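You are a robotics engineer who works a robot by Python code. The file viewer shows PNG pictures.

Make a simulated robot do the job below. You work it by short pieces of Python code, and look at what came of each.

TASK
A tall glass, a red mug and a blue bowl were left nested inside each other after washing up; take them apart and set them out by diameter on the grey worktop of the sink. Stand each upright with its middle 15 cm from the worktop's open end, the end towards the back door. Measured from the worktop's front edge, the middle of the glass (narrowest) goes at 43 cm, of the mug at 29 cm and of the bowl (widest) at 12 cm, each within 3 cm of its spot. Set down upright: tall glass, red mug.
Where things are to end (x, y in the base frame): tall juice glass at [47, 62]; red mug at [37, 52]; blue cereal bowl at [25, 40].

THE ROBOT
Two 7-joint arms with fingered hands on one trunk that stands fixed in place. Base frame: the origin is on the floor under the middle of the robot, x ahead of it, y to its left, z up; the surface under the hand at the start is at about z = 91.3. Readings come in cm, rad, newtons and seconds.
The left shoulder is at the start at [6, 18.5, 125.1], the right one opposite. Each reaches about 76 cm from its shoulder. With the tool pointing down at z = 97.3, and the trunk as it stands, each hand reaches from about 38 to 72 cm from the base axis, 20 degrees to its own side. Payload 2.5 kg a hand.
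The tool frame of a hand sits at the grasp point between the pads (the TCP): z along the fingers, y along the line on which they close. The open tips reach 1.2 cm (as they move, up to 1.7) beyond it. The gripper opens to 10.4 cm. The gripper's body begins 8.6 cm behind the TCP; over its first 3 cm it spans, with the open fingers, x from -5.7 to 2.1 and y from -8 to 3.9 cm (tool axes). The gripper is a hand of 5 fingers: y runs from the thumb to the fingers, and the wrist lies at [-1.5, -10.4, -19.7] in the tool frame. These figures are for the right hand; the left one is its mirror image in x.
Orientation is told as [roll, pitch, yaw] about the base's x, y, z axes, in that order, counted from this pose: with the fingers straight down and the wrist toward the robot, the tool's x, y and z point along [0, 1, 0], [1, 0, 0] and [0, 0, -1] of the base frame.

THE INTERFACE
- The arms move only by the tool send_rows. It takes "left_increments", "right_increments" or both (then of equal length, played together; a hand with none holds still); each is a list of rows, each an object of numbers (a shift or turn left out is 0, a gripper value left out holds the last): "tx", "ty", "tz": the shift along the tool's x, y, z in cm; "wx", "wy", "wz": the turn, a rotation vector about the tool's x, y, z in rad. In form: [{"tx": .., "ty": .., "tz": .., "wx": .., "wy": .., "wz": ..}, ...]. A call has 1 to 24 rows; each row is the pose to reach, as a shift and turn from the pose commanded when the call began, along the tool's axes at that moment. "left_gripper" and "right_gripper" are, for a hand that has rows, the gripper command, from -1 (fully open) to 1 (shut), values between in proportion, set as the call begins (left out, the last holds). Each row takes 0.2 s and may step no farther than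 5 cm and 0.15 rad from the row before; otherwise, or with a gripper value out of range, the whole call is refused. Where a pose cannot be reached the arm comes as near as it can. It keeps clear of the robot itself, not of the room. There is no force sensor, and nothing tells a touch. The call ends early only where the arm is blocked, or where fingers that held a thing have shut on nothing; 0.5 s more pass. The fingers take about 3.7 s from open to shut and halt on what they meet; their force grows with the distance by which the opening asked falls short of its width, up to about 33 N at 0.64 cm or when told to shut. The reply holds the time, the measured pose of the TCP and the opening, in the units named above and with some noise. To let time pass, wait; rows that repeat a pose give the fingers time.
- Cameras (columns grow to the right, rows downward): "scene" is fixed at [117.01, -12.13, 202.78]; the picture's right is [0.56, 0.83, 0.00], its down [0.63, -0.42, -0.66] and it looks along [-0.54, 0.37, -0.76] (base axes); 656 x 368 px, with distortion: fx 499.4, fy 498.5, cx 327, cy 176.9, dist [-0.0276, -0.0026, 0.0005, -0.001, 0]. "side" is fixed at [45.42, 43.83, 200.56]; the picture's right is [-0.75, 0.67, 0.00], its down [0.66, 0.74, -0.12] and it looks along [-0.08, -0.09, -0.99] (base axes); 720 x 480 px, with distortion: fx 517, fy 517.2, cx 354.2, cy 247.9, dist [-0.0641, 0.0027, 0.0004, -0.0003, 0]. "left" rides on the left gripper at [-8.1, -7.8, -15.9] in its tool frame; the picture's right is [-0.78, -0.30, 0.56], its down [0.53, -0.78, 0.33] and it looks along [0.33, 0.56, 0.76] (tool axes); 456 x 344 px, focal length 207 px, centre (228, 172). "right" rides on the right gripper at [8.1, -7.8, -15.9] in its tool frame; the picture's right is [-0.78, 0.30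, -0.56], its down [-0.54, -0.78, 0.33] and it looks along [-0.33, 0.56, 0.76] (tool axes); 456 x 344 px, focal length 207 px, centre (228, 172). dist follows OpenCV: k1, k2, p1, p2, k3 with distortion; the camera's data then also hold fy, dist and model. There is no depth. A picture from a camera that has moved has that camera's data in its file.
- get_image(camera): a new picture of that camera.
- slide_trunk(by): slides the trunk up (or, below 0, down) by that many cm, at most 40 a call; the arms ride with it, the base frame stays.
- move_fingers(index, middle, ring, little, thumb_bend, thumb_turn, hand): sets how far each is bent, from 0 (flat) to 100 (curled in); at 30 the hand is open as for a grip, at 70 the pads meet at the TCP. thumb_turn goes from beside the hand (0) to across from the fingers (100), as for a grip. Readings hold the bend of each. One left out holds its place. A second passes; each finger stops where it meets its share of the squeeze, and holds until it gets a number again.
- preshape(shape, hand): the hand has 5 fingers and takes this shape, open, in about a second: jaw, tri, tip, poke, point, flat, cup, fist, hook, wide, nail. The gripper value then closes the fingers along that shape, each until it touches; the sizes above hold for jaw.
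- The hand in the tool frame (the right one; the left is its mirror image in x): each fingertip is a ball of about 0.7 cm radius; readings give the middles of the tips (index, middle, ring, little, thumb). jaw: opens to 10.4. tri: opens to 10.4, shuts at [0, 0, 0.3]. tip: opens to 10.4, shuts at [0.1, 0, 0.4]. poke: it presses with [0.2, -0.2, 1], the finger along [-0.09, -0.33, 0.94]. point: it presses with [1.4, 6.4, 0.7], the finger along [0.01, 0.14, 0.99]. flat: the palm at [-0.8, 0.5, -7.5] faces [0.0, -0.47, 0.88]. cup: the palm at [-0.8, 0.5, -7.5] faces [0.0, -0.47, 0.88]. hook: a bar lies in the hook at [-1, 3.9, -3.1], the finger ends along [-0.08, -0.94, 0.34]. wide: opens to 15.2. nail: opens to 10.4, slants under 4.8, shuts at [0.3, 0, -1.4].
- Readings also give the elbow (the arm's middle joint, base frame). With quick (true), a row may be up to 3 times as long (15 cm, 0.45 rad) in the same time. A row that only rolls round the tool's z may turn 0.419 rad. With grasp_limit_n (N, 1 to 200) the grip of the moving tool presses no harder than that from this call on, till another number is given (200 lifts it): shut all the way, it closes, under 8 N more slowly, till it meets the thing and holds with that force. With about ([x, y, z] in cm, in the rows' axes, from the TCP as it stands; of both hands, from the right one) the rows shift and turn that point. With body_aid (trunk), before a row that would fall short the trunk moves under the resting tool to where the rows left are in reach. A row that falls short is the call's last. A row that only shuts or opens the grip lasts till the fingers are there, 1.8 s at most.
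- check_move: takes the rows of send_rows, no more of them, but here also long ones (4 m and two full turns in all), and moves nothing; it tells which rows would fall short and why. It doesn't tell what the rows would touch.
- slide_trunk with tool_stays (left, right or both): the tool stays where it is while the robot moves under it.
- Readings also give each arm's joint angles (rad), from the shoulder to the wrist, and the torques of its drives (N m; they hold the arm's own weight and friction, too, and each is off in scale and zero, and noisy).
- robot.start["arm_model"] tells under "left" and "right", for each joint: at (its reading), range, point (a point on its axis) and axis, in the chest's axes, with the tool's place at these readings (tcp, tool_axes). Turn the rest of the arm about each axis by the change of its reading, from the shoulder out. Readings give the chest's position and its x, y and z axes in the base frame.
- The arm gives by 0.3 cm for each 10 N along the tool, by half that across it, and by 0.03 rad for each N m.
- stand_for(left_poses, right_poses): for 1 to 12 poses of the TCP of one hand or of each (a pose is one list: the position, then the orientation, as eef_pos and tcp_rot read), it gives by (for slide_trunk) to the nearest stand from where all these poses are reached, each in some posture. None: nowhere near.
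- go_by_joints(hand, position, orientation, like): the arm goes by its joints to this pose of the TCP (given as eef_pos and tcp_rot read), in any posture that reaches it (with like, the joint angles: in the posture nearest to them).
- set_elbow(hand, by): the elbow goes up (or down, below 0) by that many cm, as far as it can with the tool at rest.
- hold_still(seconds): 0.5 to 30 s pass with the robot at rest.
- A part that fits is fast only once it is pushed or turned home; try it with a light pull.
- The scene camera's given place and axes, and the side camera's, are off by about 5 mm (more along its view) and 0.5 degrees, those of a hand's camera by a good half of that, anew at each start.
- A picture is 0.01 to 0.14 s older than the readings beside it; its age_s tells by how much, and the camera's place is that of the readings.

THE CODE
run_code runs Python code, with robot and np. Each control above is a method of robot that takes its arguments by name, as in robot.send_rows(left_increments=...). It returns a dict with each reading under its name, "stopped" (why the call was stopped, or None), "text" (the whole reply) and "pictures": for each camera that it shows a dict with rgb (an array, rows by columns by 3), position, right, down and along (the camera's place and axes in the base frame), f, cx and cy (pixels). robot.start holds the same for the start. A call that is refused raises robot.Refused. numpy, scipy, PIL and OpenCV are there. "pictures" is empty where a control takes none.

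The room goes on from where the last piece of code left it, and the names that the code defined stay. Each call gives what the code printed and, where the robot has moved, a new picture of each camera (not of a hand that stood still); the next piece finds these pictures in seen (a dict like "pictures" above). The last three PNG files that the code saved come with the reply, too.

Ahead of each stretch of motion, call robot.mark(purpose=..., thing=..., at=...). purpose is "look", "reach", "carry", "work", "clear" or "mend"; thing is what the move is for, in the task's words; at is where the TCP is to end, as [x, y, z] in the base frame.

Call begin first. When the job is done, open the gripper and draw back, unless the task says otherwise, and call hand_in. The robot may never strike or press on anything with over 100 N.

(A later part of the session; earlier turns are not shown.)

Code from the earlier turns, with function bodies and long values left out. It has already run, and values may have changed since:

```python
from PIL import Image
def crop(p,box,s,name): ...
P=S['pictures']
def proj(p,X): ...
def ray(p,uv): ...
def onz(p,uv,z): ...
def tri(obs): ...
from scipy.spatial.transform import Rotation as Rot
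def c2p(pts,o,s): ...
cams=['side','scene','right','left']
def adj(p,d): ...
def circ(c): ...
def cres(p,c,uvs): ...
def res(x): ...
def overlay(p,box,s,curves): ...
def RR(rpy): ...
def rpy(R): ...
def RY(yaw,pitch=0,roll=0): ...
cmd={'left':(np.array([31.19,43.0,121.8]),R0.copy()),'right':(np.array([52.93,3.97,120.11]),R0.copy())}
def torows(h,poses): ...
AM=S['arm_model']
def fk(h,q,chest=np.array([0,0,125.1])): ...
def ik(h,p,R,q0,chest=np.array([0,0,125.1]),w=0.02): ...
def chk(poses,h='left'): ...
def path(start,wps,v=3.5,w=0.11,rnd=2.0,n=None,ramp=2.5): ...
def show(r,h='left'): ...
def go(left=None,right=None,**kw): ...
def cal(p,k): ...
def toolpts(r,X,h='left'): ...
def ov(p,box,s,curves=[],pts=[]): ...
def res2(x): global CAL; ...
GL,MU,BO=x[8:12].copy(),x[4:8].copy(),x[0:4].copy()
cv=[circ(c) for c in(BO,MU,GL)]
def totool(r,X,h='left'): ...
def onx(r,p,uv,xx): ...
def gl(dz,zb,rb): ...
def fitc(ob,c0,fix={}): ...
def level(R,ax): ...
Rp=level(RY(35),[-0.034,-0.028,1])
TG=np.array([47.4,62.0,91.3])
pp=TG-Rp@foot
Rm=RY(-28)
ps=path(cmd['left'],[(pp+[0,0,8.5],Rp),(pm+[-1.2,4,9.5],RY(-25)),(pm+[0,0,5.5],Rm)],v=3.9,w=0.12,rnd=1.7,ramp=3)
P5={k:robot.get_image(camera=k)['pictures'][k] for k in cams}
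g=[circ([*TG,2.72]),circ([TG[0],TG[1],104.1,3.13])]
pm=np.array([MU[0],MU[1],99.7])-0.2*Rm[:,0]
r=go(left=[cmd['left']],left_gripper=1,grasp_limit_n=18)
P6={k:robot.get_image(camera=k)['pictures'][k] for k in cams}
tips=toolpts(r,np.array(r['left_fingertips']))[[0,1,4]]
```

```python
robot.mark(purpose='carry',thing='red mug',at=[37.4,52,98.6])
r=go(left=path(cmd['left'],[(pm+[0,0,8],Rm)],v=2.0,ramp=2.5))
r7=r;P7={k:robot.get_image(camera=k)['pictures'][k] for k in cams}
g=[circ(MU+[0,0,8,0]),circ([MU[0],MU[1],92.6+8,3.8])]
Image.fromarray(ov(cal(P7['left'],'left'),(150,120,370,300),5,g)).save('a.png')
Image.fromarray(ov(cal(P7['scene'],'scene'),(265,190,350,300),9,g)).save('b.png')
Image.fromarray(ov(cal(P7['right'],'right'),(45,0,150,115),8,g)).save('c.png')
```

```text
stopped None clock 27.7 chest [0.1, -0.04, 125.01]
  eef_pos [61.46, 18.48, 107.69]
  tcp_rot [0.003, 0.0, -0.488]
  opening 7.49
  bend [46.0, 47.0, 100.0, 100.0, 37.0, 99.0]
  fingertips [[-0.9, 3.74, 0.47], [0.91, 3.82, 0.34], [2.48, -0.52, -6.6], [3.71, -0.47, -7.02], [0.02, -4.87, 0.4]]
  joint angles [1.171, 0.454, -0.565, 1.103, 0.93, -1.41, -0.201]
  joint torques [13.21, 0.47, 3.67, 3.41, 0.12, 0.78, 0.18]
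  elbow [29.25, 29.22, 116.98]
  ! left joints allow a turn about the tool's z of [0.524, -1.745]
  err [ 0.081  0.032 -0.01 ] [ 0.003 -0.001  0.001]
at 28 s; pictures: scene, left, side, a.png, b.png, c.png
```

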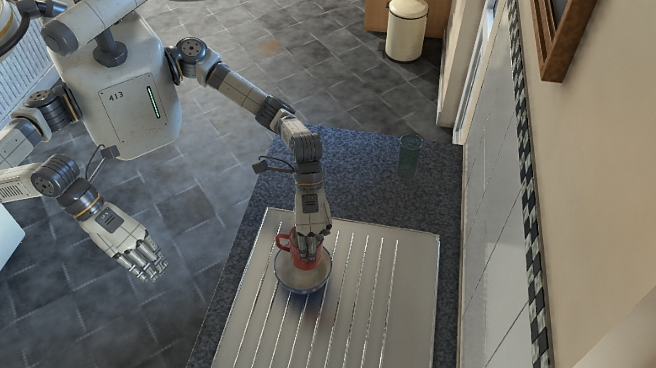

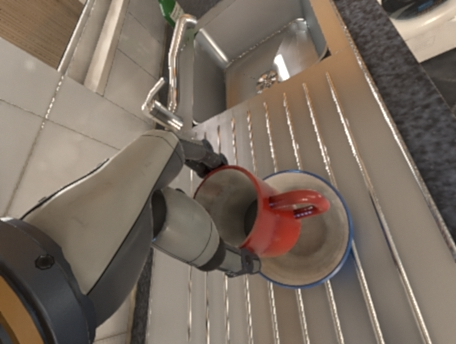

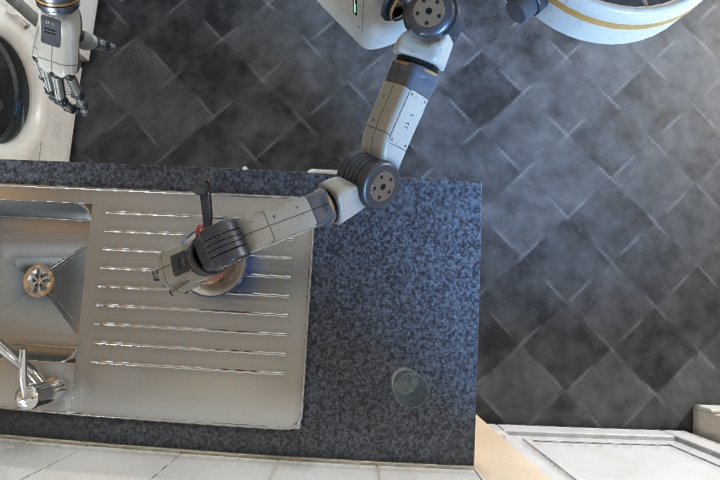

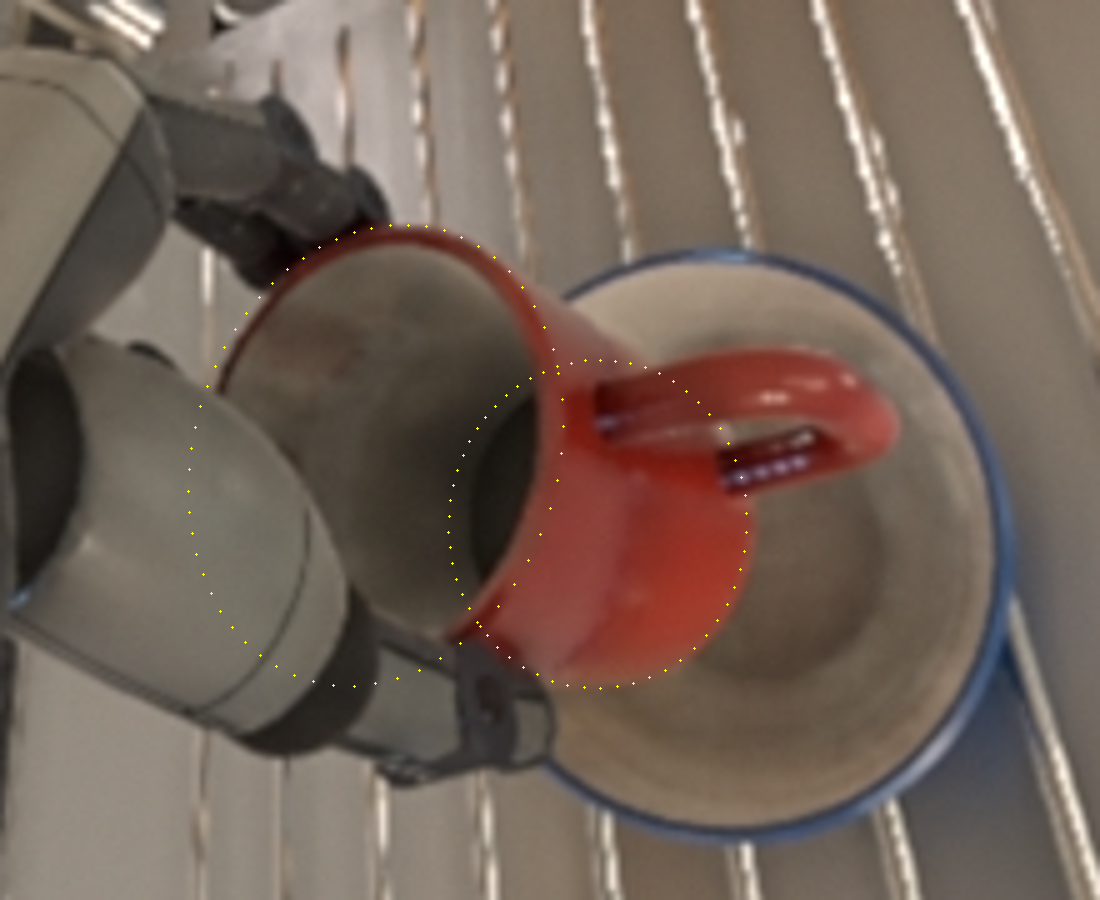

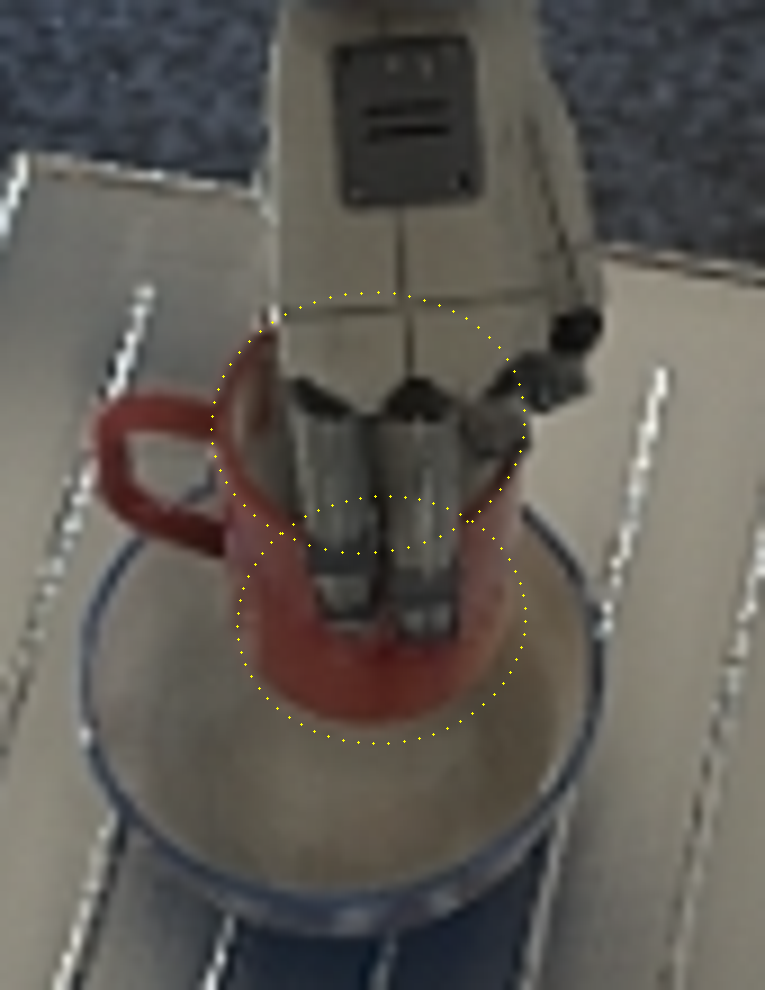

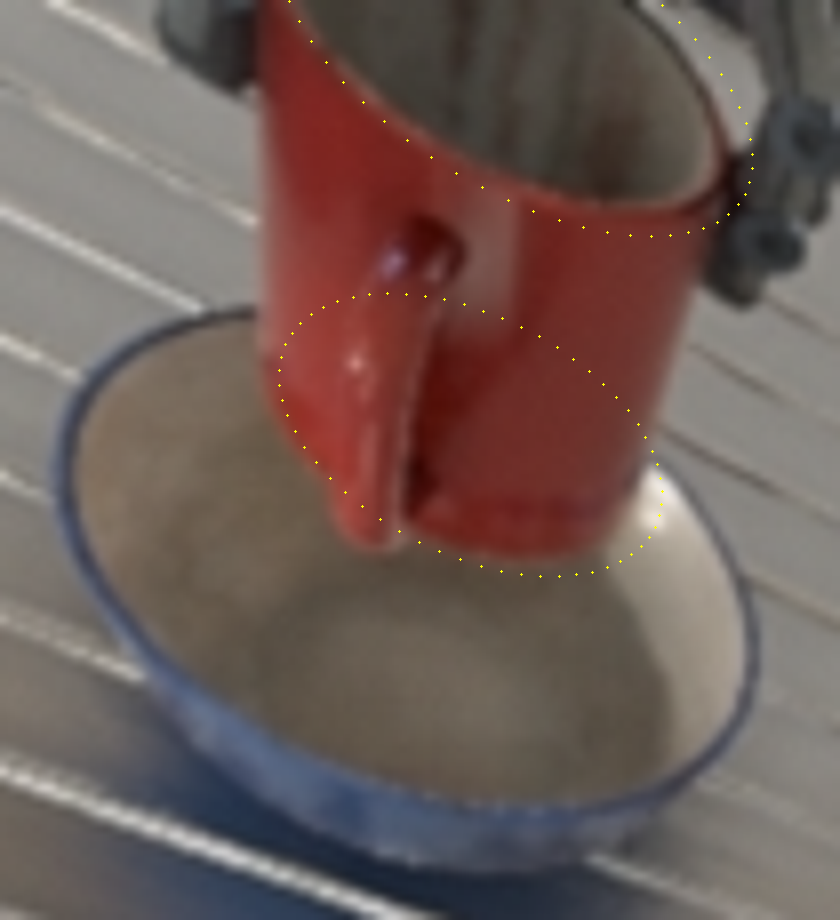

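```python
ob=[(cal(P7['left'],'left'),c2p(np.array([(757,530),(740,605),(690,660),(610,682)])+[-8,2],(150,120),5)),
    (cal(P7['scene'],'scene'),c2p(np.array([(245,640),(290,700),(360,722),(440,700),(495,620)])+[6,0],(265,190),9)),
    (cal(P7['right'],'right'),c2p(np.array([(262,370),(300,450),(450,545),(540,560),(610,540),(635,490)])+[13,-2],(45,0),8))]
mb,e=fitc(ob,[61.5,18.5,100.6,3.6]);print(mb,e,totool(r7,mb[:3]))
ob=[(cal(P7['left'],'left'),c2p(np.array([(220,375),(290,270),(400,227),(500,262),(562,400),(530,560)])+[-8,2],(150,120),5)),
    (cal(P7['scene'],'scene'),c2p(np.array([(210,430),(262,325),(260,510)])+[6,0],(265,190),9)),
    (cal(P7['right'],'right'),c2p(np.array([(280,5),(420,140),(620,222),(732,160),(690,50)])+[13,-2],(45,0),8))]
mt,e=fitc(ob,[61.5,18.5,109.8,3.9]);print(mt,e,totool(r7,mt[:3]))
# same foot while it still stood in the bowl
ob=[(cal(P5['left'],'left'),c2p(np.array([(835,545),(815,620),(770,662),(710,682)])+[-8,2],(150,120),5)),
    (cal(P['scene'],'scene'),c2p(np.array([(330,570),(390,640),(470,660),(550,630),(598,560)])+[6,0],(255,215),9)),
    (cal(P['side'],'side'),c2p(np.array([(655,500),(620,395),(620,600),(520,660)]),(162,212),9)),
    (cal(P5['right'],'right'),c2p(np.array([(262,630),(300,705),(490,787),(560,772),(603,710)])+[13,-2],(45,0),8))]
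mb0,e=fitc(ob,[61.5,18.5,93,3.6]);print(mb0,e)
```

```text
[ 61.103  18.508 101.112   3.621] [ 0.1  0.7  0.4 -0.5 -1.3 -0.3  0.3  0.3 -0.4 -0.1 -0.4 -0.6 -0.1  0.4  0.3] [-0.162 -0.329  6.578]
[ 61.362  18.639 110.038   3.79 ] [-0.5  0.4 -0.   0.2 -0.   0.4 -0.3 -0.5 -0.3  0.2 -0.8 -0.1  0.2 -0. ] [ 0.102 -0.162 -2.347]
[61.29  18.299 93.251  3.844] [ 0.1  0.6  0.1 -0.1 -0.4 -0.4  0.2  0.1  0.1 -0.3 -0.5 -0.  -0.1 -0.1 -0.2 -0.1  0.1  0.2]
at 28 s; pictures: none, as the robot has not moved
```

```python
Rq=level(RY(35),[-0.028,-0.018,1]);footm=np.array([-0.17,-0.33,7.1])
TM=np.array([37.4,52.0,91.3]);pq=TM-Rq@footm;print(pq)
ps=path(cmd['left'],[((54.5,28,107.7),RY(-12)),(pq+[0.8,-1.1,5.0],Rq),(pq+[0,0,0.6],Rq)],v=3.3,rnd=2.0,ramp=4.5)
print(len(ps),chk(ps[1::2]+[(pq,Rq),(pq+[0,0,8],Rq),((65,14,104),RY(-35)),((65,14,95),RY(-35))]))
robot.mark(purpose='carry',thing='red mug',at=[float(v) for v in pq])
r=go(left=ps);t0=np.array(r['left_joint torques'])
r=go(left=path(cmd['left'],[(pq+[0,0,-0.1],Rq)],n=3,ramp=1.5))
print(np.array(r['left_joint torques'])-t0)
r8=r;P8={k:robot.get_image(camera=k)['pictures'][k] for k in cams}
Image.fromarray(ov(cal(P8['left'],'left'),(150,120,370,300),5,[])).save('a.png')
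Image.fromarray(ov(cal(P8['scene'],'scene'),(325,95,435,195),9,[])).save('b.png')
Image.fromarray(ov(cal(P8['right'],'right'),(45,20,150,125),9,cv[:1])).save('c.png')
```

```text
[37.582 52.092 98.407]
18 every row is in reach
stopped None clock 31.8 chest [0.09, -0.02, 124.99]
  eef_pos [37.54, 52.25, 98.92]
  tcp_rot [0.025, -0.014, 0.61]
  opening 7.35
  bend [46.0, 47.0, 100.0, 100.0, 37.0, 98.0]
  fingertips [[-0.9, 3.74, 0.47], [0.94, 3.72, 0.39], [2.48, -0.52, -6.6], [3.71, -0.47, -7.02], [-0.06, -4.75, 0.36]]
  joint angles [-0.328, 1.023, 0.597, 1.777, 0.761, -1.283, 0.483]
  joint torques [4.18, 8.61, 5.96, 2.26, -0.5, 0.87, 0.06]
  elbow [3.32, 42.05, 111.75]
  ! left joints allow a turn about the tool's z of [1.745, -1.222]
  err [-0.042  0.158 -0.087] [-0.005  0.002 -0.001]
stopped None clock 32.6 chest [0.07, -0.07, 125.0]
  eef_pos [37.52, 51.95, 98.5]
  tcp_rot [0.026, -0.019, 0.608]
  opening 7.36
  bend [46.0, 47.0, 100.0, 100.0, 37.0, 99.0]
  fingertips [[-0.86, 3.73, 0.33], [0.94, 3.72, 0.39], [2.48, -0.52, -6.6], [3.71, -0.47, -7.02], [0.02, -4.81, 0.47]]
  joint angles [-0.326, 1.016, 0.585, 1.777, 0.75, -1.272, 0.489]
  joint torques [4.1, 8.28, 4.62, 0.9, -0.53, 0.51, 0.04]
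  elbow [3.22, 41.91, 111.79]
  ! left joints allow a turn about the tool's z of [1.745, -2.443]
  err [-0.062 -0.142  0.193] [-0.001 -0.002 -0.003]
[-0.08 -0.33 -1.34 -1.36 -0.03 -0.36 -0.02]
at 33 s; pictures: scene, left, side, a.png, b.png, c.png
```

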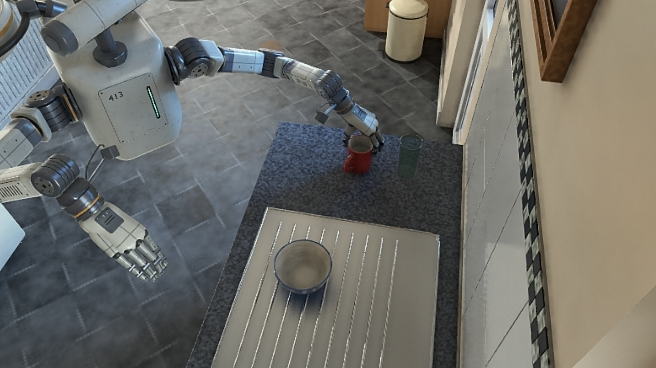

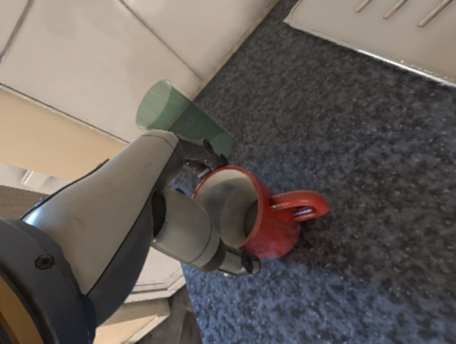

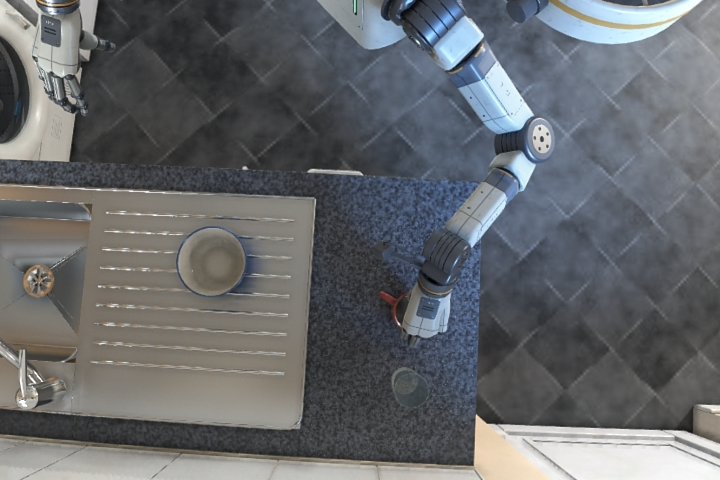

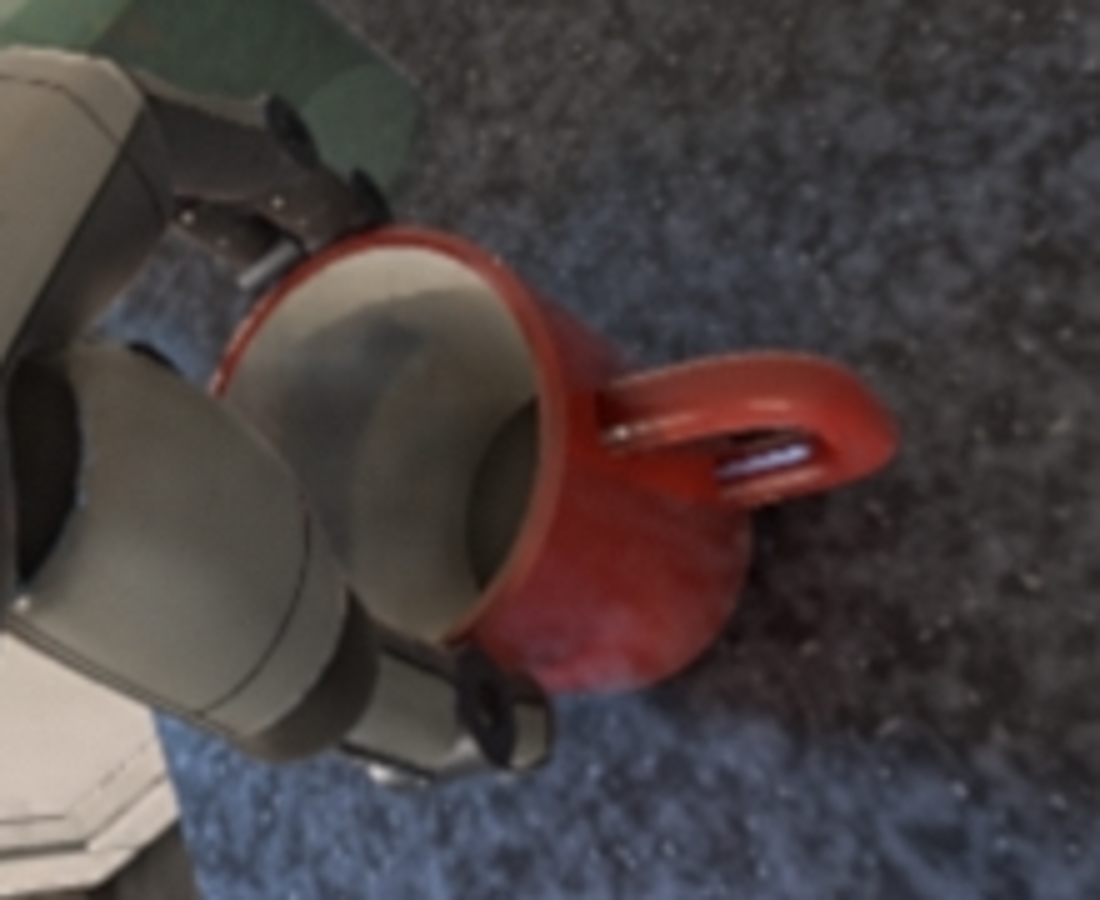

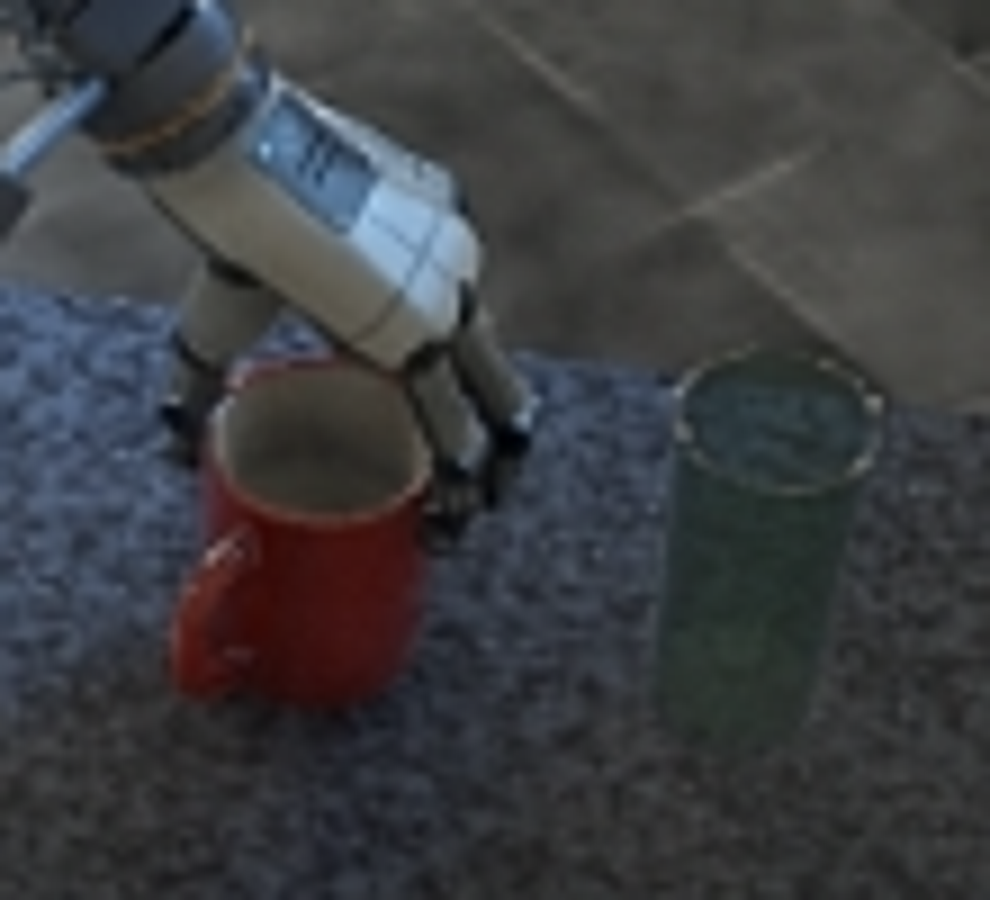

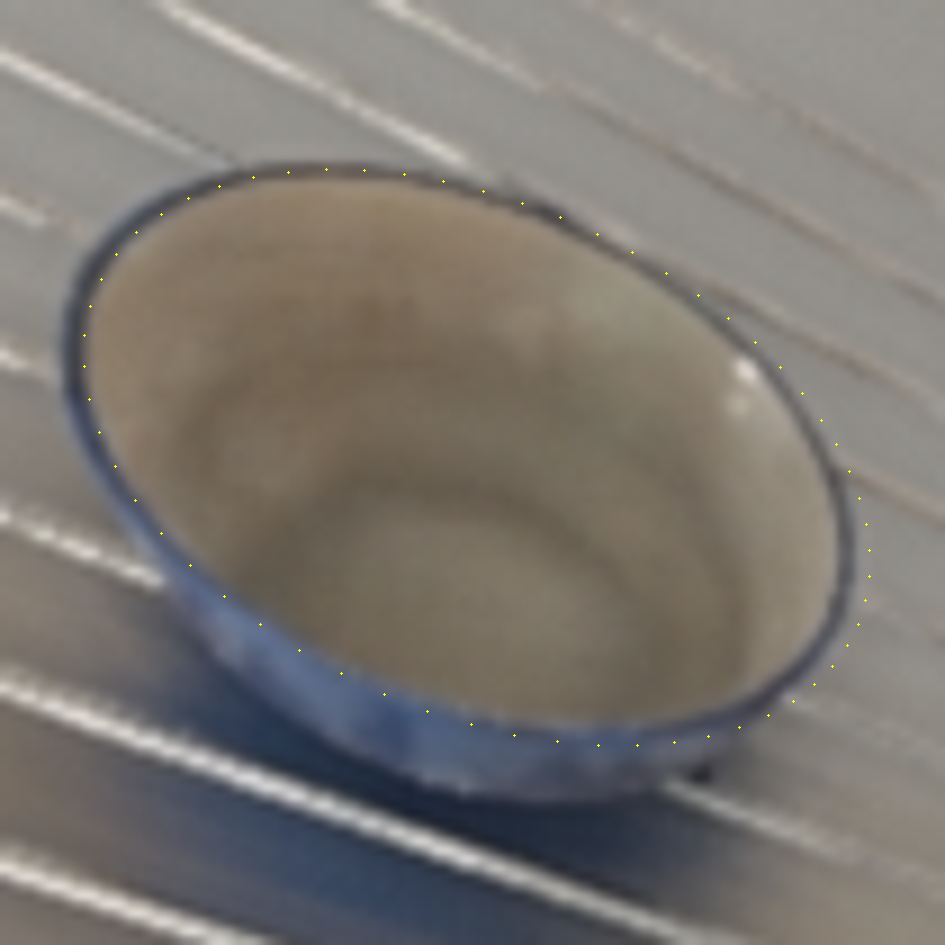

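```python
sil=[(cal(P8['right'],'right'),c2p(np.array([(100,490),(160,580),(215,655),(290,720),(370,768),(460,797),(550,803),(640,787),(720,755),(790,700)])+[17,-2],(45,20),9)),
     (cal(P['left'],'left'),c2p([(160,715),(215,775),(290,820),(380,838),(480,822),(580,778),(680,705),(750,610),(795,505)],(295,0),9)),
     (cal(P['scene'],'scene'),c2p(np.array([(250,648),(340,700),(430,712),(520,695),(600,650)])+[6,0],(255,215),9))]
zs=np.arange(97.5,91.6,-0.5);print(zs)
for p,uvs in sil:
    for uv in uvs: print(np.round([np.linalg.norm(onz(p,uv,z)[:2]-BO[:2]) for z in zs],2))
    print()
Image.fromarray(ov(cal(P8['side'],'side'),(167,217,257,307),10,cv[:1])).save('a.png')
Image.fromarray(ov(cal(P8['scene'],'scene'),(262,225,345,308),10,cv[:1])).save('b.png')
```

```text
[97.5 97.  96.5 96.  95.5 95.  94.5 94.  93.5 93.  92.5 92. ]
[7.33 7.19 7.08 6.99 6.92 6.88 6.86 6.87 6.9  6.96 7.04 7.14]
[7.54 7.31 7.09 6.89 6.7  6.53 6.38 6.26 6.15 6.07 6.01 5.98]
[8.04 7.76 7.48 7.21 6.95 6.7  6.46 6.24 6.02 5.83 5.65 5.5 ]
[8.45 8.13 7.81 7.49 7.18 6.88 6.58 6.28 6.   5.71 5.44 5.18]
[8.74 8.4  8.06 7.73 7.39 7.06 6.73 6.39 6.07 5.74 5.41 5.09]
[8.79 8.44 8.1  7.76 7.41 7.07 6.73 6.38 6.04 5.7  5.35 5.01]
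[8.57 8.23 7.89 7.56 7.22 6.89 6.56 6.23 5.9  5.58 5.26 4.94]
[8.13 7.82 7.51 7.21 6.91 6.62 6.34 6.06 5.8  5.54 5.3  5.08]
[7.7  7.44 7.2  6.96 6.74 6.54 6.35 6.18 6.03 5.9  5.79 5.7 ]
[7.29 7.14 7.   6.89 6.81 6.74 6.7  6.69 6.7  6.74 6.8  6.89]

[7.2  7.11 7.06 7.04 7.05 7.09 7.17 7.28 7.42 7.58 7.78 7.99]
[7.63 7.38 7.16 6.96 6.78 6.62 6.5  6.4  6.34 6.31 6.3  6.33]
[8.38 8.04 7.71 7.39 7.08 6.78 6.5  6.23 5.98 5.75 5.54 5.36]
[8.99 8.61 8.23 7.85 7.48 7.11 6.74 6.38 6.02 5.67 5.33 4.99]
[9.15 8.76 8.36 7.97 7.57 7.18 6.78 6.38 5.99 5.59 5.2  4.8 ]
[9.   8.61 8.23 7.84 7.46 7.08 6.69 6.32 5.94 5.57 5.2  4.84]
[8.63 8.28 7.93 7.6  7.27 6.95 6.64 6.34 6.06 5.79 5.54 5.31]
[7.92 7.65 7.39 7.14 6.92 6.72 6.54 6.39 6.26 6.16 6.1  6.06]
[7.36 7.21 7.1  7.01 6.96 6.94 6.95 6.99 7.06 7.16 7.3  7.46]

[7.42 7.24 7.06 6.89 6.72 6.57 6.42 6.28 6.15 6.03 5.92 5.82]
[7.71 7.47 7.23 6.99 6.75 6.51 6.28 6.05 5.82 5.6  5.38 5.16]
[7.79 7.53 7.26 7.   6.73 6.47 6.21 5.94 5.68 5.41 5.15 4.89]
[7.76 7.5  7.25 6.99 6.74 6.48 6.23 5.98 5.73 5.49 5.24 5.  ]
[7.61 7.39 7.18 6.97 6.76 6.56 6.36 6.17 5.99 5.81 5.64 5.48]
at 33 s; pictures: a.png, b.png
```

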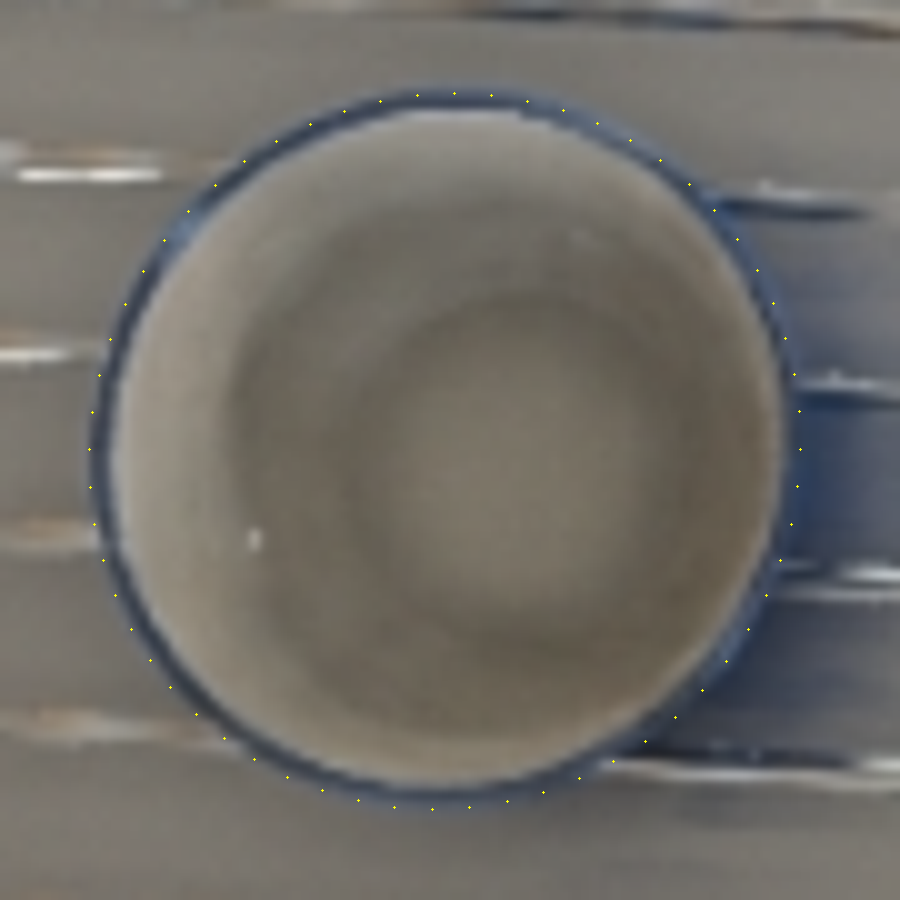

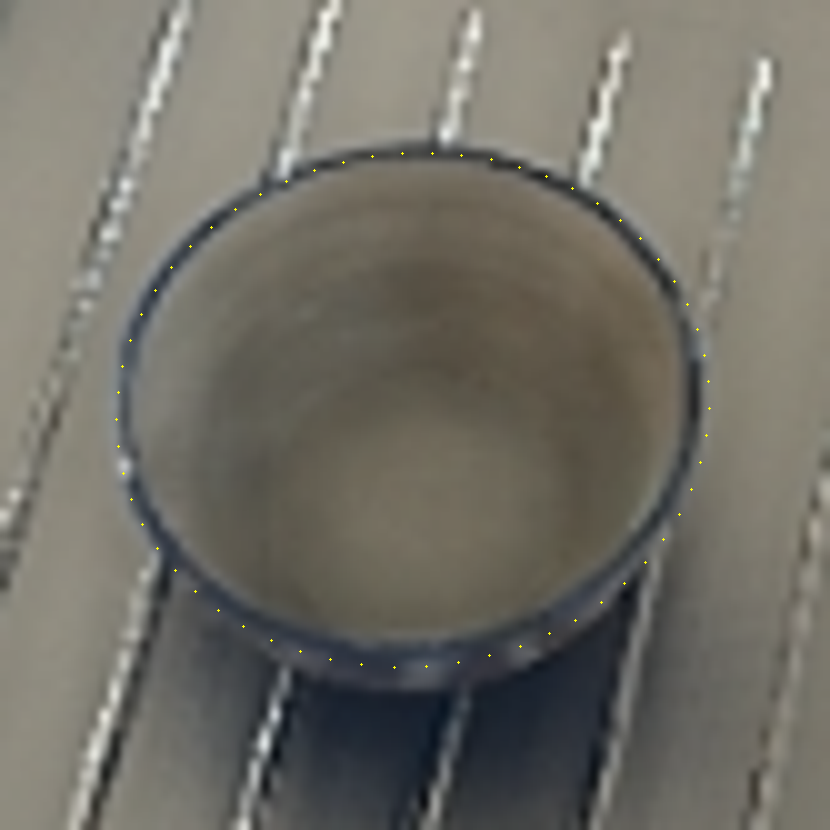

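```python
def jac(q,ch):
    p,R,_=fk('left',q,ch);J=np.zeros((6,7))
    for i in range(7):
        d=np.zeros(7);d[i]=1e-5;a,b,_=fk('left',q+d,ch);J[:,i]=np.r_[(a-p)/100,Rot.from_matrix(b@R.T).as_rotvec()]/1e-5
    return p,R,J
def sim(q,poses,dz=0):
    ch=np.array([0,0,125.05+dz]);q=np.array(q,float);out=[]
    for p1,R1 in poses:
        for it in range(12):
            p,R,J=jac(q,ch);e=np.r_[(p1-p)/100,Rot.from_matrix(R1@R.T).as_rotvec()]
            dq=J.T@np.linalg.solve(J@J.T+1e-5*np.eye(6),e);q=q+dq*min(1,0.05/max(1e-9,np.abs(dq).max()))
            if np.abs(dq).max()<1e-3:break
        out.append(q.copy())
    return np.array(out)
print('test',sim(r7['left_joint angles'],ps)[-1],r8['left_joint angles'])
def RB(yaw,pit=35): return RY(yaw,-pit)
print(RB(0))
BC=np.array([60.65,17.7])
def gp(c,yaw,z=95.15,pit=35):
    R=RB(yaw,pit);u=np.array([np.cos(np.radians(yaw)),np.sin(np.radians(yaw))])
    return np.r_[np.array(c)-6.37*u,z]-R[:,2]*0.3,R
rg=np.array(AM['left']['range'])
for dz in(0,9,14):
  for ya,yb in[(-20,-25),(-10,-10),(-10,5),(0,20)]:
    a,Ra=gp(BC,ya);b,Rb=gp((25.4,40),yb,94.7)
    st=(cmd['left'][0]+[0,0,max(dz,0)],cmd['left'][1])
    p1=path(st,[(st[0]+[0,0,max(0.01,8-dz)],st[1]),(a+[0,0,7],Ra),(a,Ra)]);p2=path((a,Ra),[(a+[0,0,5],Ra),(b+[0,0,5],Rb),(b,Rb)])+path((b,Rb),[(b+[0,0,12],Rb)])
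    Q=sim(r8['left_joint angles'],p1+p2,dz);ch=np.array([0,0,125.05+dz])
    m=np.minimum(Q-rg[:,0],rg[:,1]-Q).min(0)
    print(dz,ya,yb,'margin',m.round(2),'elbow',fk('left',Q[len(p1)-1],ch)[2][3].round(),fk('left',Q[-7],ch)[2][3].round(),Q[-7].round(2))
```

```text
test [-0.292  0.994  0.592  1.781  0.735 -1.306  0.463] [-0.326, 1.016, 0.585, 1.777, 0.75, -1.272, 0.489]
[[ 0.     0.819  0.574]
 [ 1.     0.     0.   ]
 [ 0.     0.574 -0.819]]
0 -20 -25 margin [-1.07  1.15  1.31  0.39  1.9   0.59  2.22] elbow [ 12.  36. 106.] [ -6.  43. 128.] [-1.9   1.04  0.77  1.61  0.48  1.1   0.51]
0 -10 -10 margin [-0.88  0.9   1.4   0.19  2.01  0.58  2.16] elbow [ 11.  34. 103.] [-14.  37. 125.] [-1.65  0.69  0.73  1.87  0.3   0.76  0.62]
0 -10 5 margin [-0.73  0.66  1.47  0.07  2.01  0.58  2.17] elbow [ 11.  34. 103.] [-18.  30. 122.] [-1.51  0.38  0.69  2.11  0.2   0.45  0.62]
0 0 20 margin [-0.5   0.37  1.54 -0.13  2.01  0.57  1.51] elbow [ 12.  32. 102.] [-19.  19. 116.] [-1.29 -0.03  0.68  2.31 -0.61  0.19  1.24]
9 -20 -25 margin [-0.84  1.11  1.65  0.55  1.96  0.76  2.41] elbow [ 13.  35. 114.] [ -4.  43. 129.] [-1.25  1.15  0.09  1.29  0.5   1.17  0.42]
9 -10 -10 margin [-0.59  0.84  1.72  0.47  2.13  0.76  2.32] elbow [ 10.  29. 110.] [-12.  37. 127.] [-1.27  0.73  0.4   1.56  0.22  0.82  0.55]
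9 -10 5 margin [-0.46  0.77  1.78  0.31  2.13  0.76  2.36] elbow [ 10.  29. 110.] [-16.  30. 124.] [-1.23  0.41  0.46  1.79  0.16  0.55  0.51]
9 0 20 margin [-0.25  0.36  1.85  0.1   2.13  0.75  1.94] elbow [  9.  25. 108.] [-17.  18. 119.] [-1.06 -0.04  0.58  1.97 -0.44  0.33  0.88]
14 -20 -25 margin [-0.16  0.69  1.74  0.59  1.45  0.24  2.51] elbow [ 15.  34. 119.] [ -1.  43. 129.] [-0.73  1.16 -0.54  1.02  0.64  1.28  0.35]
14 -10 -10 margin [-0.42  0.77  1.91  0.54  2.13  0.76  2.4 ] elbow [ 11.  28. 114.] [-10.  37. 127.] [-1.04  0.72  0.22  1.33  0.18  0.9   0.52]
14 -10 5 margin [-0.31  0.77  1.94  0.46  2.13  0.76  2.45] elbow [ 11.  28. 114.] [-14.  30. 126.] [-1.07  0.43  0.35  1.57  0.15  0.64  0.45]
14 0 20 margin [-0.11  0.35  1.94  0.27  2.13  0.76  2.07] elbow [  9.  21. 112.] [-15.  18. 121.] [-0.93 -0.05  0.57  1.75 -0.41  0.44  0.76]
at 33 s; pictures: none, as the robot has not moved
```

```python
for dz in(8,16,22):
  for ya,yb in[(-40,-42),(-30,-35),(-20,-25),(-15,-10),(-15,10),(-15,30)]:
    a,Ra=gp(BC,ya,pit=32);b,Rb=gp((25.4,40),yb,94.7,pit=32)
    st=(cmd['left'][0]+[0,0,dz],cmd['left'][1])
    p1=path(st,[(a+[0,0,7],Ra),(a,Ra)]);p2=path((a,Ra),[(a+[0,0,4],Ra),(b+[0,0,3],Rb),(b,Rb)])
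    Q=sim(r8['left_joint angles'],p1+p2,dz);ch=np.array([0,0,125.05+dz])
    m=np.minimum(Q-rg[:,0],rg[:,1]-Q).min(0)
    D=np.array([0,0,dz])
    t=chk([(p-D,R) for p,R in [(a+[0,0,7],Ra),(a,Ra),(a+[0,0,4],Ra),(b+[0,0,3],Rb),(b,Rb),(b+[0,0,7],Rb)]])
    print(dz,ya,yb,'margin',m.round(2),'elbow',fk('left',Q[len(p1)-1],ch)[2][3].round(),fk('left',Q[-1],ch)[2][3].round(),Q[-1].round(2),'\n     ',t[:170])
```

```text
8 -40 -42 margin [0.45 0.91 1.76 0.65 0.64 0.43 1.02] elbow [ 17.  31. 112.] [ -4.  38. 117.] [-0.64  0.73  0.75  1.03  2.21 -1.57 -1.98] 
      every row is in reach
8 -30 -35 margin [0.31 1.   1.75 0.6  0.55 0.6  1.05] elbow [ 13.  33. 112.] [ -7.  36. 117.] [-0.78  0.66  0.77  1.19  2.3  -1.41 -1.95] 
      every row is in reach
8 -20 -25 margin [-0.53  1.09  1.98  0.55  1.93  0.76  2.51] elbow [ 13.  35. 113.] [ -3.  44. 130.] [-1.46  1.18  0.25  1.39  0.54  1.1   0.4 ] 
      every row is in reach
8 -15 -10 margin [-0.37  0.98  2.    0.49  2.13  0.76  2.49] elbow [ 11.  33. 111.] [-11.  39. 129.] [-1.42  0.84  0.41  1.65  0.43  0.78  0.42] 
      every row is in reach
8 -15 10 margin [-0.19  0.78  2.    0.34  2.13  0.76  2.49] elbow [ 11.  33. 111.] [-17.  29. 124.] [-1.29  0.38  0.47  1.94  0.33  0.38  0.36] 
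      every row is in reach
8 -15 30 margin [0.04 0.26 2.   0.22 2.13 0.76 2.49] elbow [ 11.  33. 111.] [-17.  16. 119.] [-1.07 -0.14  0.5   2.14  0.01  0.07  0.39] 
      left hand would fall short: row 4, 5, 6 (row 4: the arm would meet the robot's body; short by 0.4 cm and 0.017 rad; another posture of the arm reaches the last pose; with
16 -40 -42 margin [0.68 0.76 2.   0.25 0.62 0.3  0.62] elbow [ 21.  28. 121.] [  5.  39. 123.] [-0.17  0.81  0.36  0.29  2.15 -1.71 -2.39] 
      every row is in reach
16 -30 -35 margin [0.52 0.79 2.   0.65 0.5  0.52 0.75] elbow [ 16.  28. 118.] [ -1.  37. 123.] [-0.47  0.72  0.46  0.68  2.34 -1.49 -2.25] 
      every row is in reach
16 -20 -25 margin [0.5  1.06 1.64 0.61 1.92 0.74 2.51] elbow [ 16.  34. 121.] [  1.  43. 130.] [-0.55  1.18 -0.81  0.98  0.74  1.27  0.32] 
      every row is in reach
16 -15 -10 margin [0.02 0.91 2.   0.59 2.13 0.76 2.5 ] elbow [ 13.  31. 118.] [ -8.  39. 130.] [-1.01  0.85  0.01  1.29  0.43  0.9   0.36] 
      every row is in reach
16 -15 10 margin [0.04 0.83 2.   0.59 2.13 0.76 2.5 ] elbow [ 13.  31. 118.] [-14.  30. 127.] [-1.05  0.43  0.27  1.59  0.37  0.54  0.25] 
      every row is in reach
16 -15 30 margin [0.21 0.31 2.   0.56 2.13 0.76 2.5 ] elbow [ 13.  31. 118.] [-14.  17. 123.] [-0.9  -0.09  0.45  1.78  0.18  0.27  0.16] 
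      every row is in reach
22 -40 -42 margin [0.82 0.72 2.   0.13 0.69 0.33 0.54] elbow [ 24.  27. 128.] [  7.  38. 128.] [-0.03  0.77  0.24  0.16  2.16 -1.68 -2.46] 
      left hand would fall short: row 2, 3, 4, 5, 6 (row 2: the arm is stretched; short by 5.1 cm and 0.0 rad; another posture of the arm reaches the last pose; with body_aid t
22 -30 -35 margin [ 0.82  0.65  2.   -0.79  0.55  0.28  0.23] elbow [ 23.  25. 127.] [  5.  37. 127.] [-0.14  0.74  0.24  0.19  2.32 -1.62 -2.47] 
      left hand would fall short: row 2, 5, 6 (row 2: the arm is stretched; short by 1.1 cm and 0.0 rad; another posture of the arm reaches the last pose; with body_aid the rob
22 -20 -25 margin [0.82 0.86 1.41 0.12 2.06 0.47 2.46] elbow [ 19.  29. 126.] [  4.  36. 126.] [-0.13  0.76 -1.08  0.15  0.6   1.54  0.54] 
      every row is in reach
22 -15 -10 margin [0.36 0.8  1.82 0.63 2.13 0.76 2.5 ] elbow [ 17.  28. 124.] [ -4.  37. 130.] [-0.64  0.79 -0.32  0.89  0.44  1.06  0.37] 
      every row is in reach
22 -15 10 margin [0.24 0.8  1.82 0.63 2.13 0.76 2.5 ] elbow [ 17.  28. 124.] [-10.  31. 129.] [-0.83  0.48  0.06  1.25  0.46  0.71  0.18] 
      every row is in reach
22 -15 30 margin [0.33 0.4  1.82 0.63 2.13 0.76 2.5 ] elbow [ 17.  28. 124.] [-12.  20. 126.] [-0.77  0.02  0.35  1.46  0.38  0.45 -0.  ] 
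      every row is in reach
at 33 s; pictures: scene, side
```

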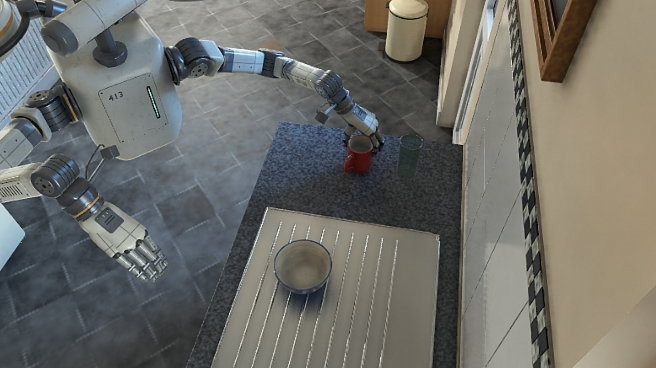

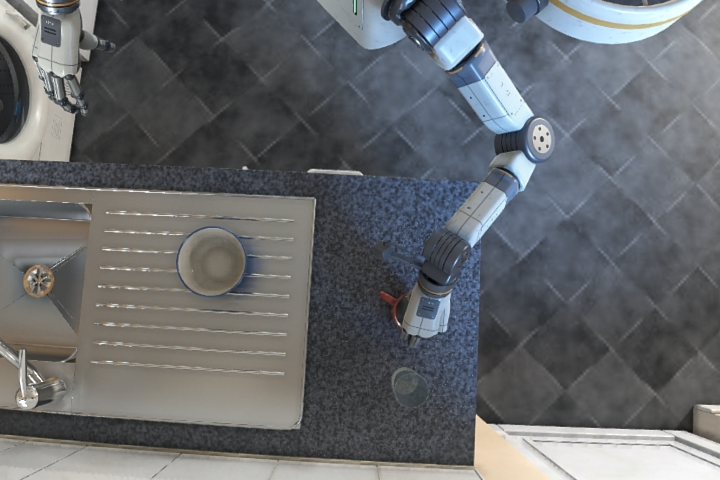

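```python
def camgap(q,ch):
    p,R,J=fk('left',q,ch);c=p+R@(np.array([-8.1,-7.8,-15.9])-1.2*np.array([0.33,0.56,0.76]))
    a,b=J[4],J[5];t=np.clip((c-a)@(b-a)/((b-a)@(b-a)),0,1);return np.linalg.norm(c-a-t*(b-a))
for dz,ya,yb in[(10,-40,-40),(14,-12,-15),(16,-12,-12),(16,-15,-18),(18,-12,-12),(18,-15,-15),(20,-12,-10),(18,-5,-12)]:
    a,Ra=gp(BC,ya,pit=35);b,Rb=gp((25.4,40),yb,94.7,pit=35)
    st=(cmd['left'][0]+[0,0,dz],cmd['left'][1])
    p1=path(st,[(a+[0,0,7],Ra),(a,Ra)]);p2=path((a,Ra),[(a+[0,0,4],Ra),(b+[0,0,3],Rb),(b,Rb)])
    Q=sim(r8['left_joint angles'],p1+p2,dz);ch=np.array([0,0,125.05+dz])
    m=np.minimum(Q-rg[:,0],rg[:,1]-Q).min(0);D=np.array([0,0,dz])
    t=chk([(p-D,R) for p,R in [(a+[0,0,7],Ra),(a,Ra),(a+[0,0,4],Ra),(b+[0,0,3],Rb),(b,Rb),(b,RB(yb,45)),(b+[0,0,12],Rb)]])
    print(dz,ya,yb,'margin',m.round(2),'cam',round(min(camgap(q,ch) for q in Q),1),'maxstep',np.abs(np.diff(Q,axis=0)).max(0).round(2),'\n    ',Q[len(p1)-1].round(2),Q[-1].round(2),t[:120])
```

```text
10 -40 -40 margin [0.5  0.85 1.83 0.66 0.59 0.4  0.92] cam 5.6 maxstep [0.12 0.08 0.1  0.15 0.14 0.09 0.23] 
     [ 0.39  0.45 -0.09  0.93  1.81 -0.87 -1.61] [-0.57  0.72  0.68  0.88  2.25 -1.6  -2.08] every row is in reach
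14 -12 -15 margin [0.   0.83 2.   0.55 2.13 0.76 2.47] cam 10.4 maxstep [0.14 0.07 0.09 0.14 0.07 0.13 0.05] 
     [ 0.13  0.43 -0.38  1.29  0.22 -0.03  0.25] [-1.01  0.85  0.1   1.24  0.27  1.    0.48] every row is in reach
16 -12 -12 margin [0.09 0.81 2.   0.57 2.13 0.76 2.47] cam 10.5 maxstep [0.13 0.06 0.08 0.15 0.06 0.12 0.04] 
     [ 0.16  0.4  -0.4   1.18  0.21  0.05  0.25] [-0.93  0.79  0.05  1.18  0.27  0.99  0.46] every row is in reach
16 -15 -18 margin [0.13 0.9  2.   0.58 2.13 0.76 2.5 ] cam 10.4 maxstep [0.13 0.07 0.1  0.15 0.05 0.12 0.05] 
     [ 0.22  0.49 -0.55  1.14  0.41  0.11  0.18] [-0.84  0.94 -0.17  1.06  0.39  1.13  0.43] every row is in reach
18 -12 -12 margin [0.19 0.78 2.   0.58 2.13 0.76 2.48] cam 10.4 maxstep [0.12 0.06 0.08 0.16 0.07 0.13 0.04] 
     [ 0.19  0.38 -0.43  1.05  0.21  0.14  0.25] [-0.82  0.78 -0.04  1.05  0.26  1.04  0.46] every row is in reach
18 -15 -15 margin [0.22 0.87 1.97 0.6  2.13 0.76 2.5 ] cam 10.4 maxstep [0.12 0.06 0.11 0.17 0.06 0.13 0.05] 
     [ 0.26  0.46 -0.6   1.01  0.39  0.2   0.2 ] [-0.76  0.87 -0.22  0.99  0.39  1.12  0.41] every row is in reach
20 -12 -10 margin [0.28 0.74 2.   0.6  2.13 0.76 2.48] cam 10.4 maxstep [0.11 0.06 0.09 0.19 0.07 0.14 0.04] 
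     [ 0.24  0.34 -0.46  0.9   0.2   0.24  0.25] [-0.73  0.73 -0.09  0.95  0.26  1.06  0.44] every row is in reach
18 -5 -12 margin [0.21 0.56 2.   0.56 2.13 0.76 2.39] cam 10.2 maxstep [0.1  0.07 0.09 0.16 0.09 0.13 0.03] 
     [ 0.11  0.16 -0.15  1.11 -0.23  0.06  0.41] [-0.81  0.65  0.17  1.05 -0.03  1.02  0.61] every row is in reach
at 33 s; pictures: scene, side
```

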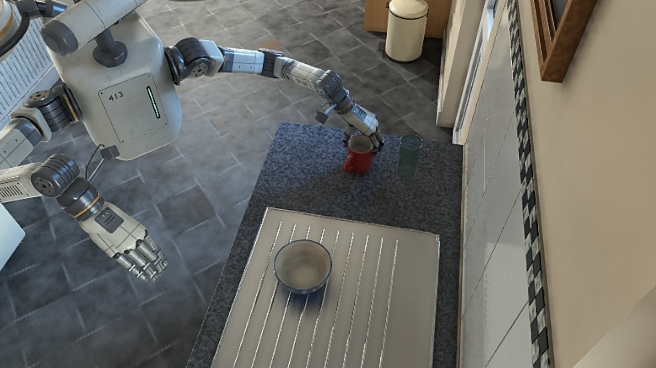

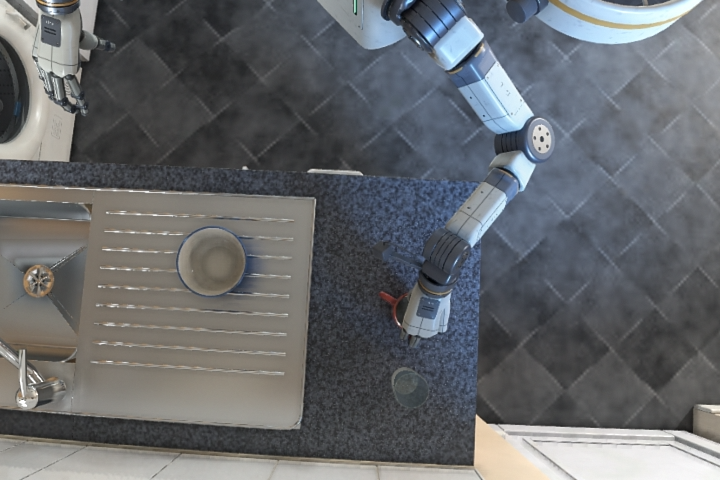

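```python
robot.mark(purpose='clear',thing='red mug',at=[float(v) for v in cmd['left'][0]+[0,0,18]])
r=go(left=[cmd['left']],left_gripper=-1)
assert r['left_opening']>9.8
r=robot.slide_trunk(by=18);show(r)
for h in cmd: cmd[h]=(cmd[h][0]+[0,0,18],cmd[h][1])
print(cmd['left'][0]-r['left_eef_pos']);assert np.linalg.norm(cmd['left'][0]-r['left_eef_pos'])<0.5
YB=-12;pa,Ra=gp(BC,YB,95.15,35);ub=np.array([np.cos(np.radians(YB)),np.sin(np.radians(YB)),0])
up=np.array([0,0,1])*np.cos(0.3)-ub*np.sin(0.3)
robot.mark(purpose='reach',thing='blue bowl',at=[float(v) for v in pa])
ps=path(cmd['left'],[(pa+up*10+[-1,2.5,0],RB(-9,33)),(pa+up*6,Ra)],v=3.9,w=0.12,rnd=1.7,ramp=3)
r=go(left=ps,left_gripper=0.2)
r9=r;P9={k:robot.get_image(camera=k)['pictures'][k] for k in cams}
tips=toolpts(r,np.array(r['left_fingertips']))[[0,1,4]]
B=[circ([*BC,97.5,7.17])]
Image.fromarray(ov(cal(P9['left'],'left'),(140,70,380,290),4,B,tips)).save('a.png')
g=[circ([*TM,3.5]),circ([TM[0],TM[1],100.6,3.85])]
Image.fromarray(np.hstack([ov(cal(P9['side'],'side'),(370,275,450,355),8,g),ov(cal(P9['scene'],'scene'),(320,115,400,195),8,g)])).save('b.png')
Image.fromarray(ov(cal(P9['right'],'right'),(50,40,190,180),7,B,tips)).save('c.png')
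```

```text
stopped None clock 34.1 chest [0.07, -0.04, 124.99]
  eef_pos [37.57, 52.19, 98.36]
  tcp_rot [0.029, -0.018, 0.61]
  opening 10.2
  bend [30.0, 30.0, 96.0, 97.0, 29.0, 97.0]
  fingertips [[-0.8, 5.89, 0.31], [0.83, 6.03, 0.4], [2.54, -0.72, -5.73], [3.72, -0.82, -6.22], [-0.02, -5.95, 0.05]]
  joint angles [-0.33, 1.012, 0.586, 1.777, 0.747, -1.269, 0.487]
  joint torques [4.01, 7.83, 4.65, 1.93, -0.49, 0.54, 0.1]
  elbow [3.0, 41.95, 111.59]
  ! left joints allow a turn about the tool's z of [1.745, -2.443]
  err [-0.012  0.098  0.053] [ 0.001  0.001 -0.001]
stopped None clock 36.9 chest [0.03, 0.04, 143.08]
  eef_pos [37.62, 52.05, 116.2]
  tcp_rot [0.027, -0.018, 0.61]
  opening 10.2
  bend [30.0, 30.0, 95.0, 96.0, 29.0, 97.0]
  fingertips [[-0.8, 5.89, 0.31], [0.83, 6.03, 0.4], [2.51, -0.77, -5.59], [3.72, -0.82, -6.22], [-0.02, -5.95, 0.05]]
  joint angles [-0.339, 1.021, 0.578, 1.773, 0.75, -1.255, 0.497]
  joint torques [3.51, 8.48, 4.83, 1.96, -0.48, 0.43, 0.09]
  elbow [3.0, 42.08, 130.27]
[-0.038  0.042  0.107]
stopped None clock 39.8 chest [0.03, 0.03, 143.08]
  eef_pos [52.31, 19.39, 101.19]
  tcp_rot [-0.003, -0.609, -0.206]
  opening 4.09
  bend [55.0, 54.0, 95.0, 96.0, 55.0, 100.0]
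  fingertips [[-0.83, 2.68, 0.41], [0.99, 2.77, 0.29], [2.45, -0.72, -5.48], [3.58, -0.84, -6.1], [0.01, -2.92, 0.32]]
  joint angles [0.035, 0.456, -0.316, 1.443, 0.239, -0.098, 0.222]
  joint torques [5.6, 2.25, 2.47, 4.27, -0.2, 0.88, 0.09]
  elbow [8.71, 30.11, 118.89]
  ! left joints allow a turn about the tool's z of [5.061, -0.349]
  err [-0.207 -0.039  0.062] [-0.002  0.002  0.002]
at 40 s; pictures: scene, right, left, side, a.png, b.png, c.png
```

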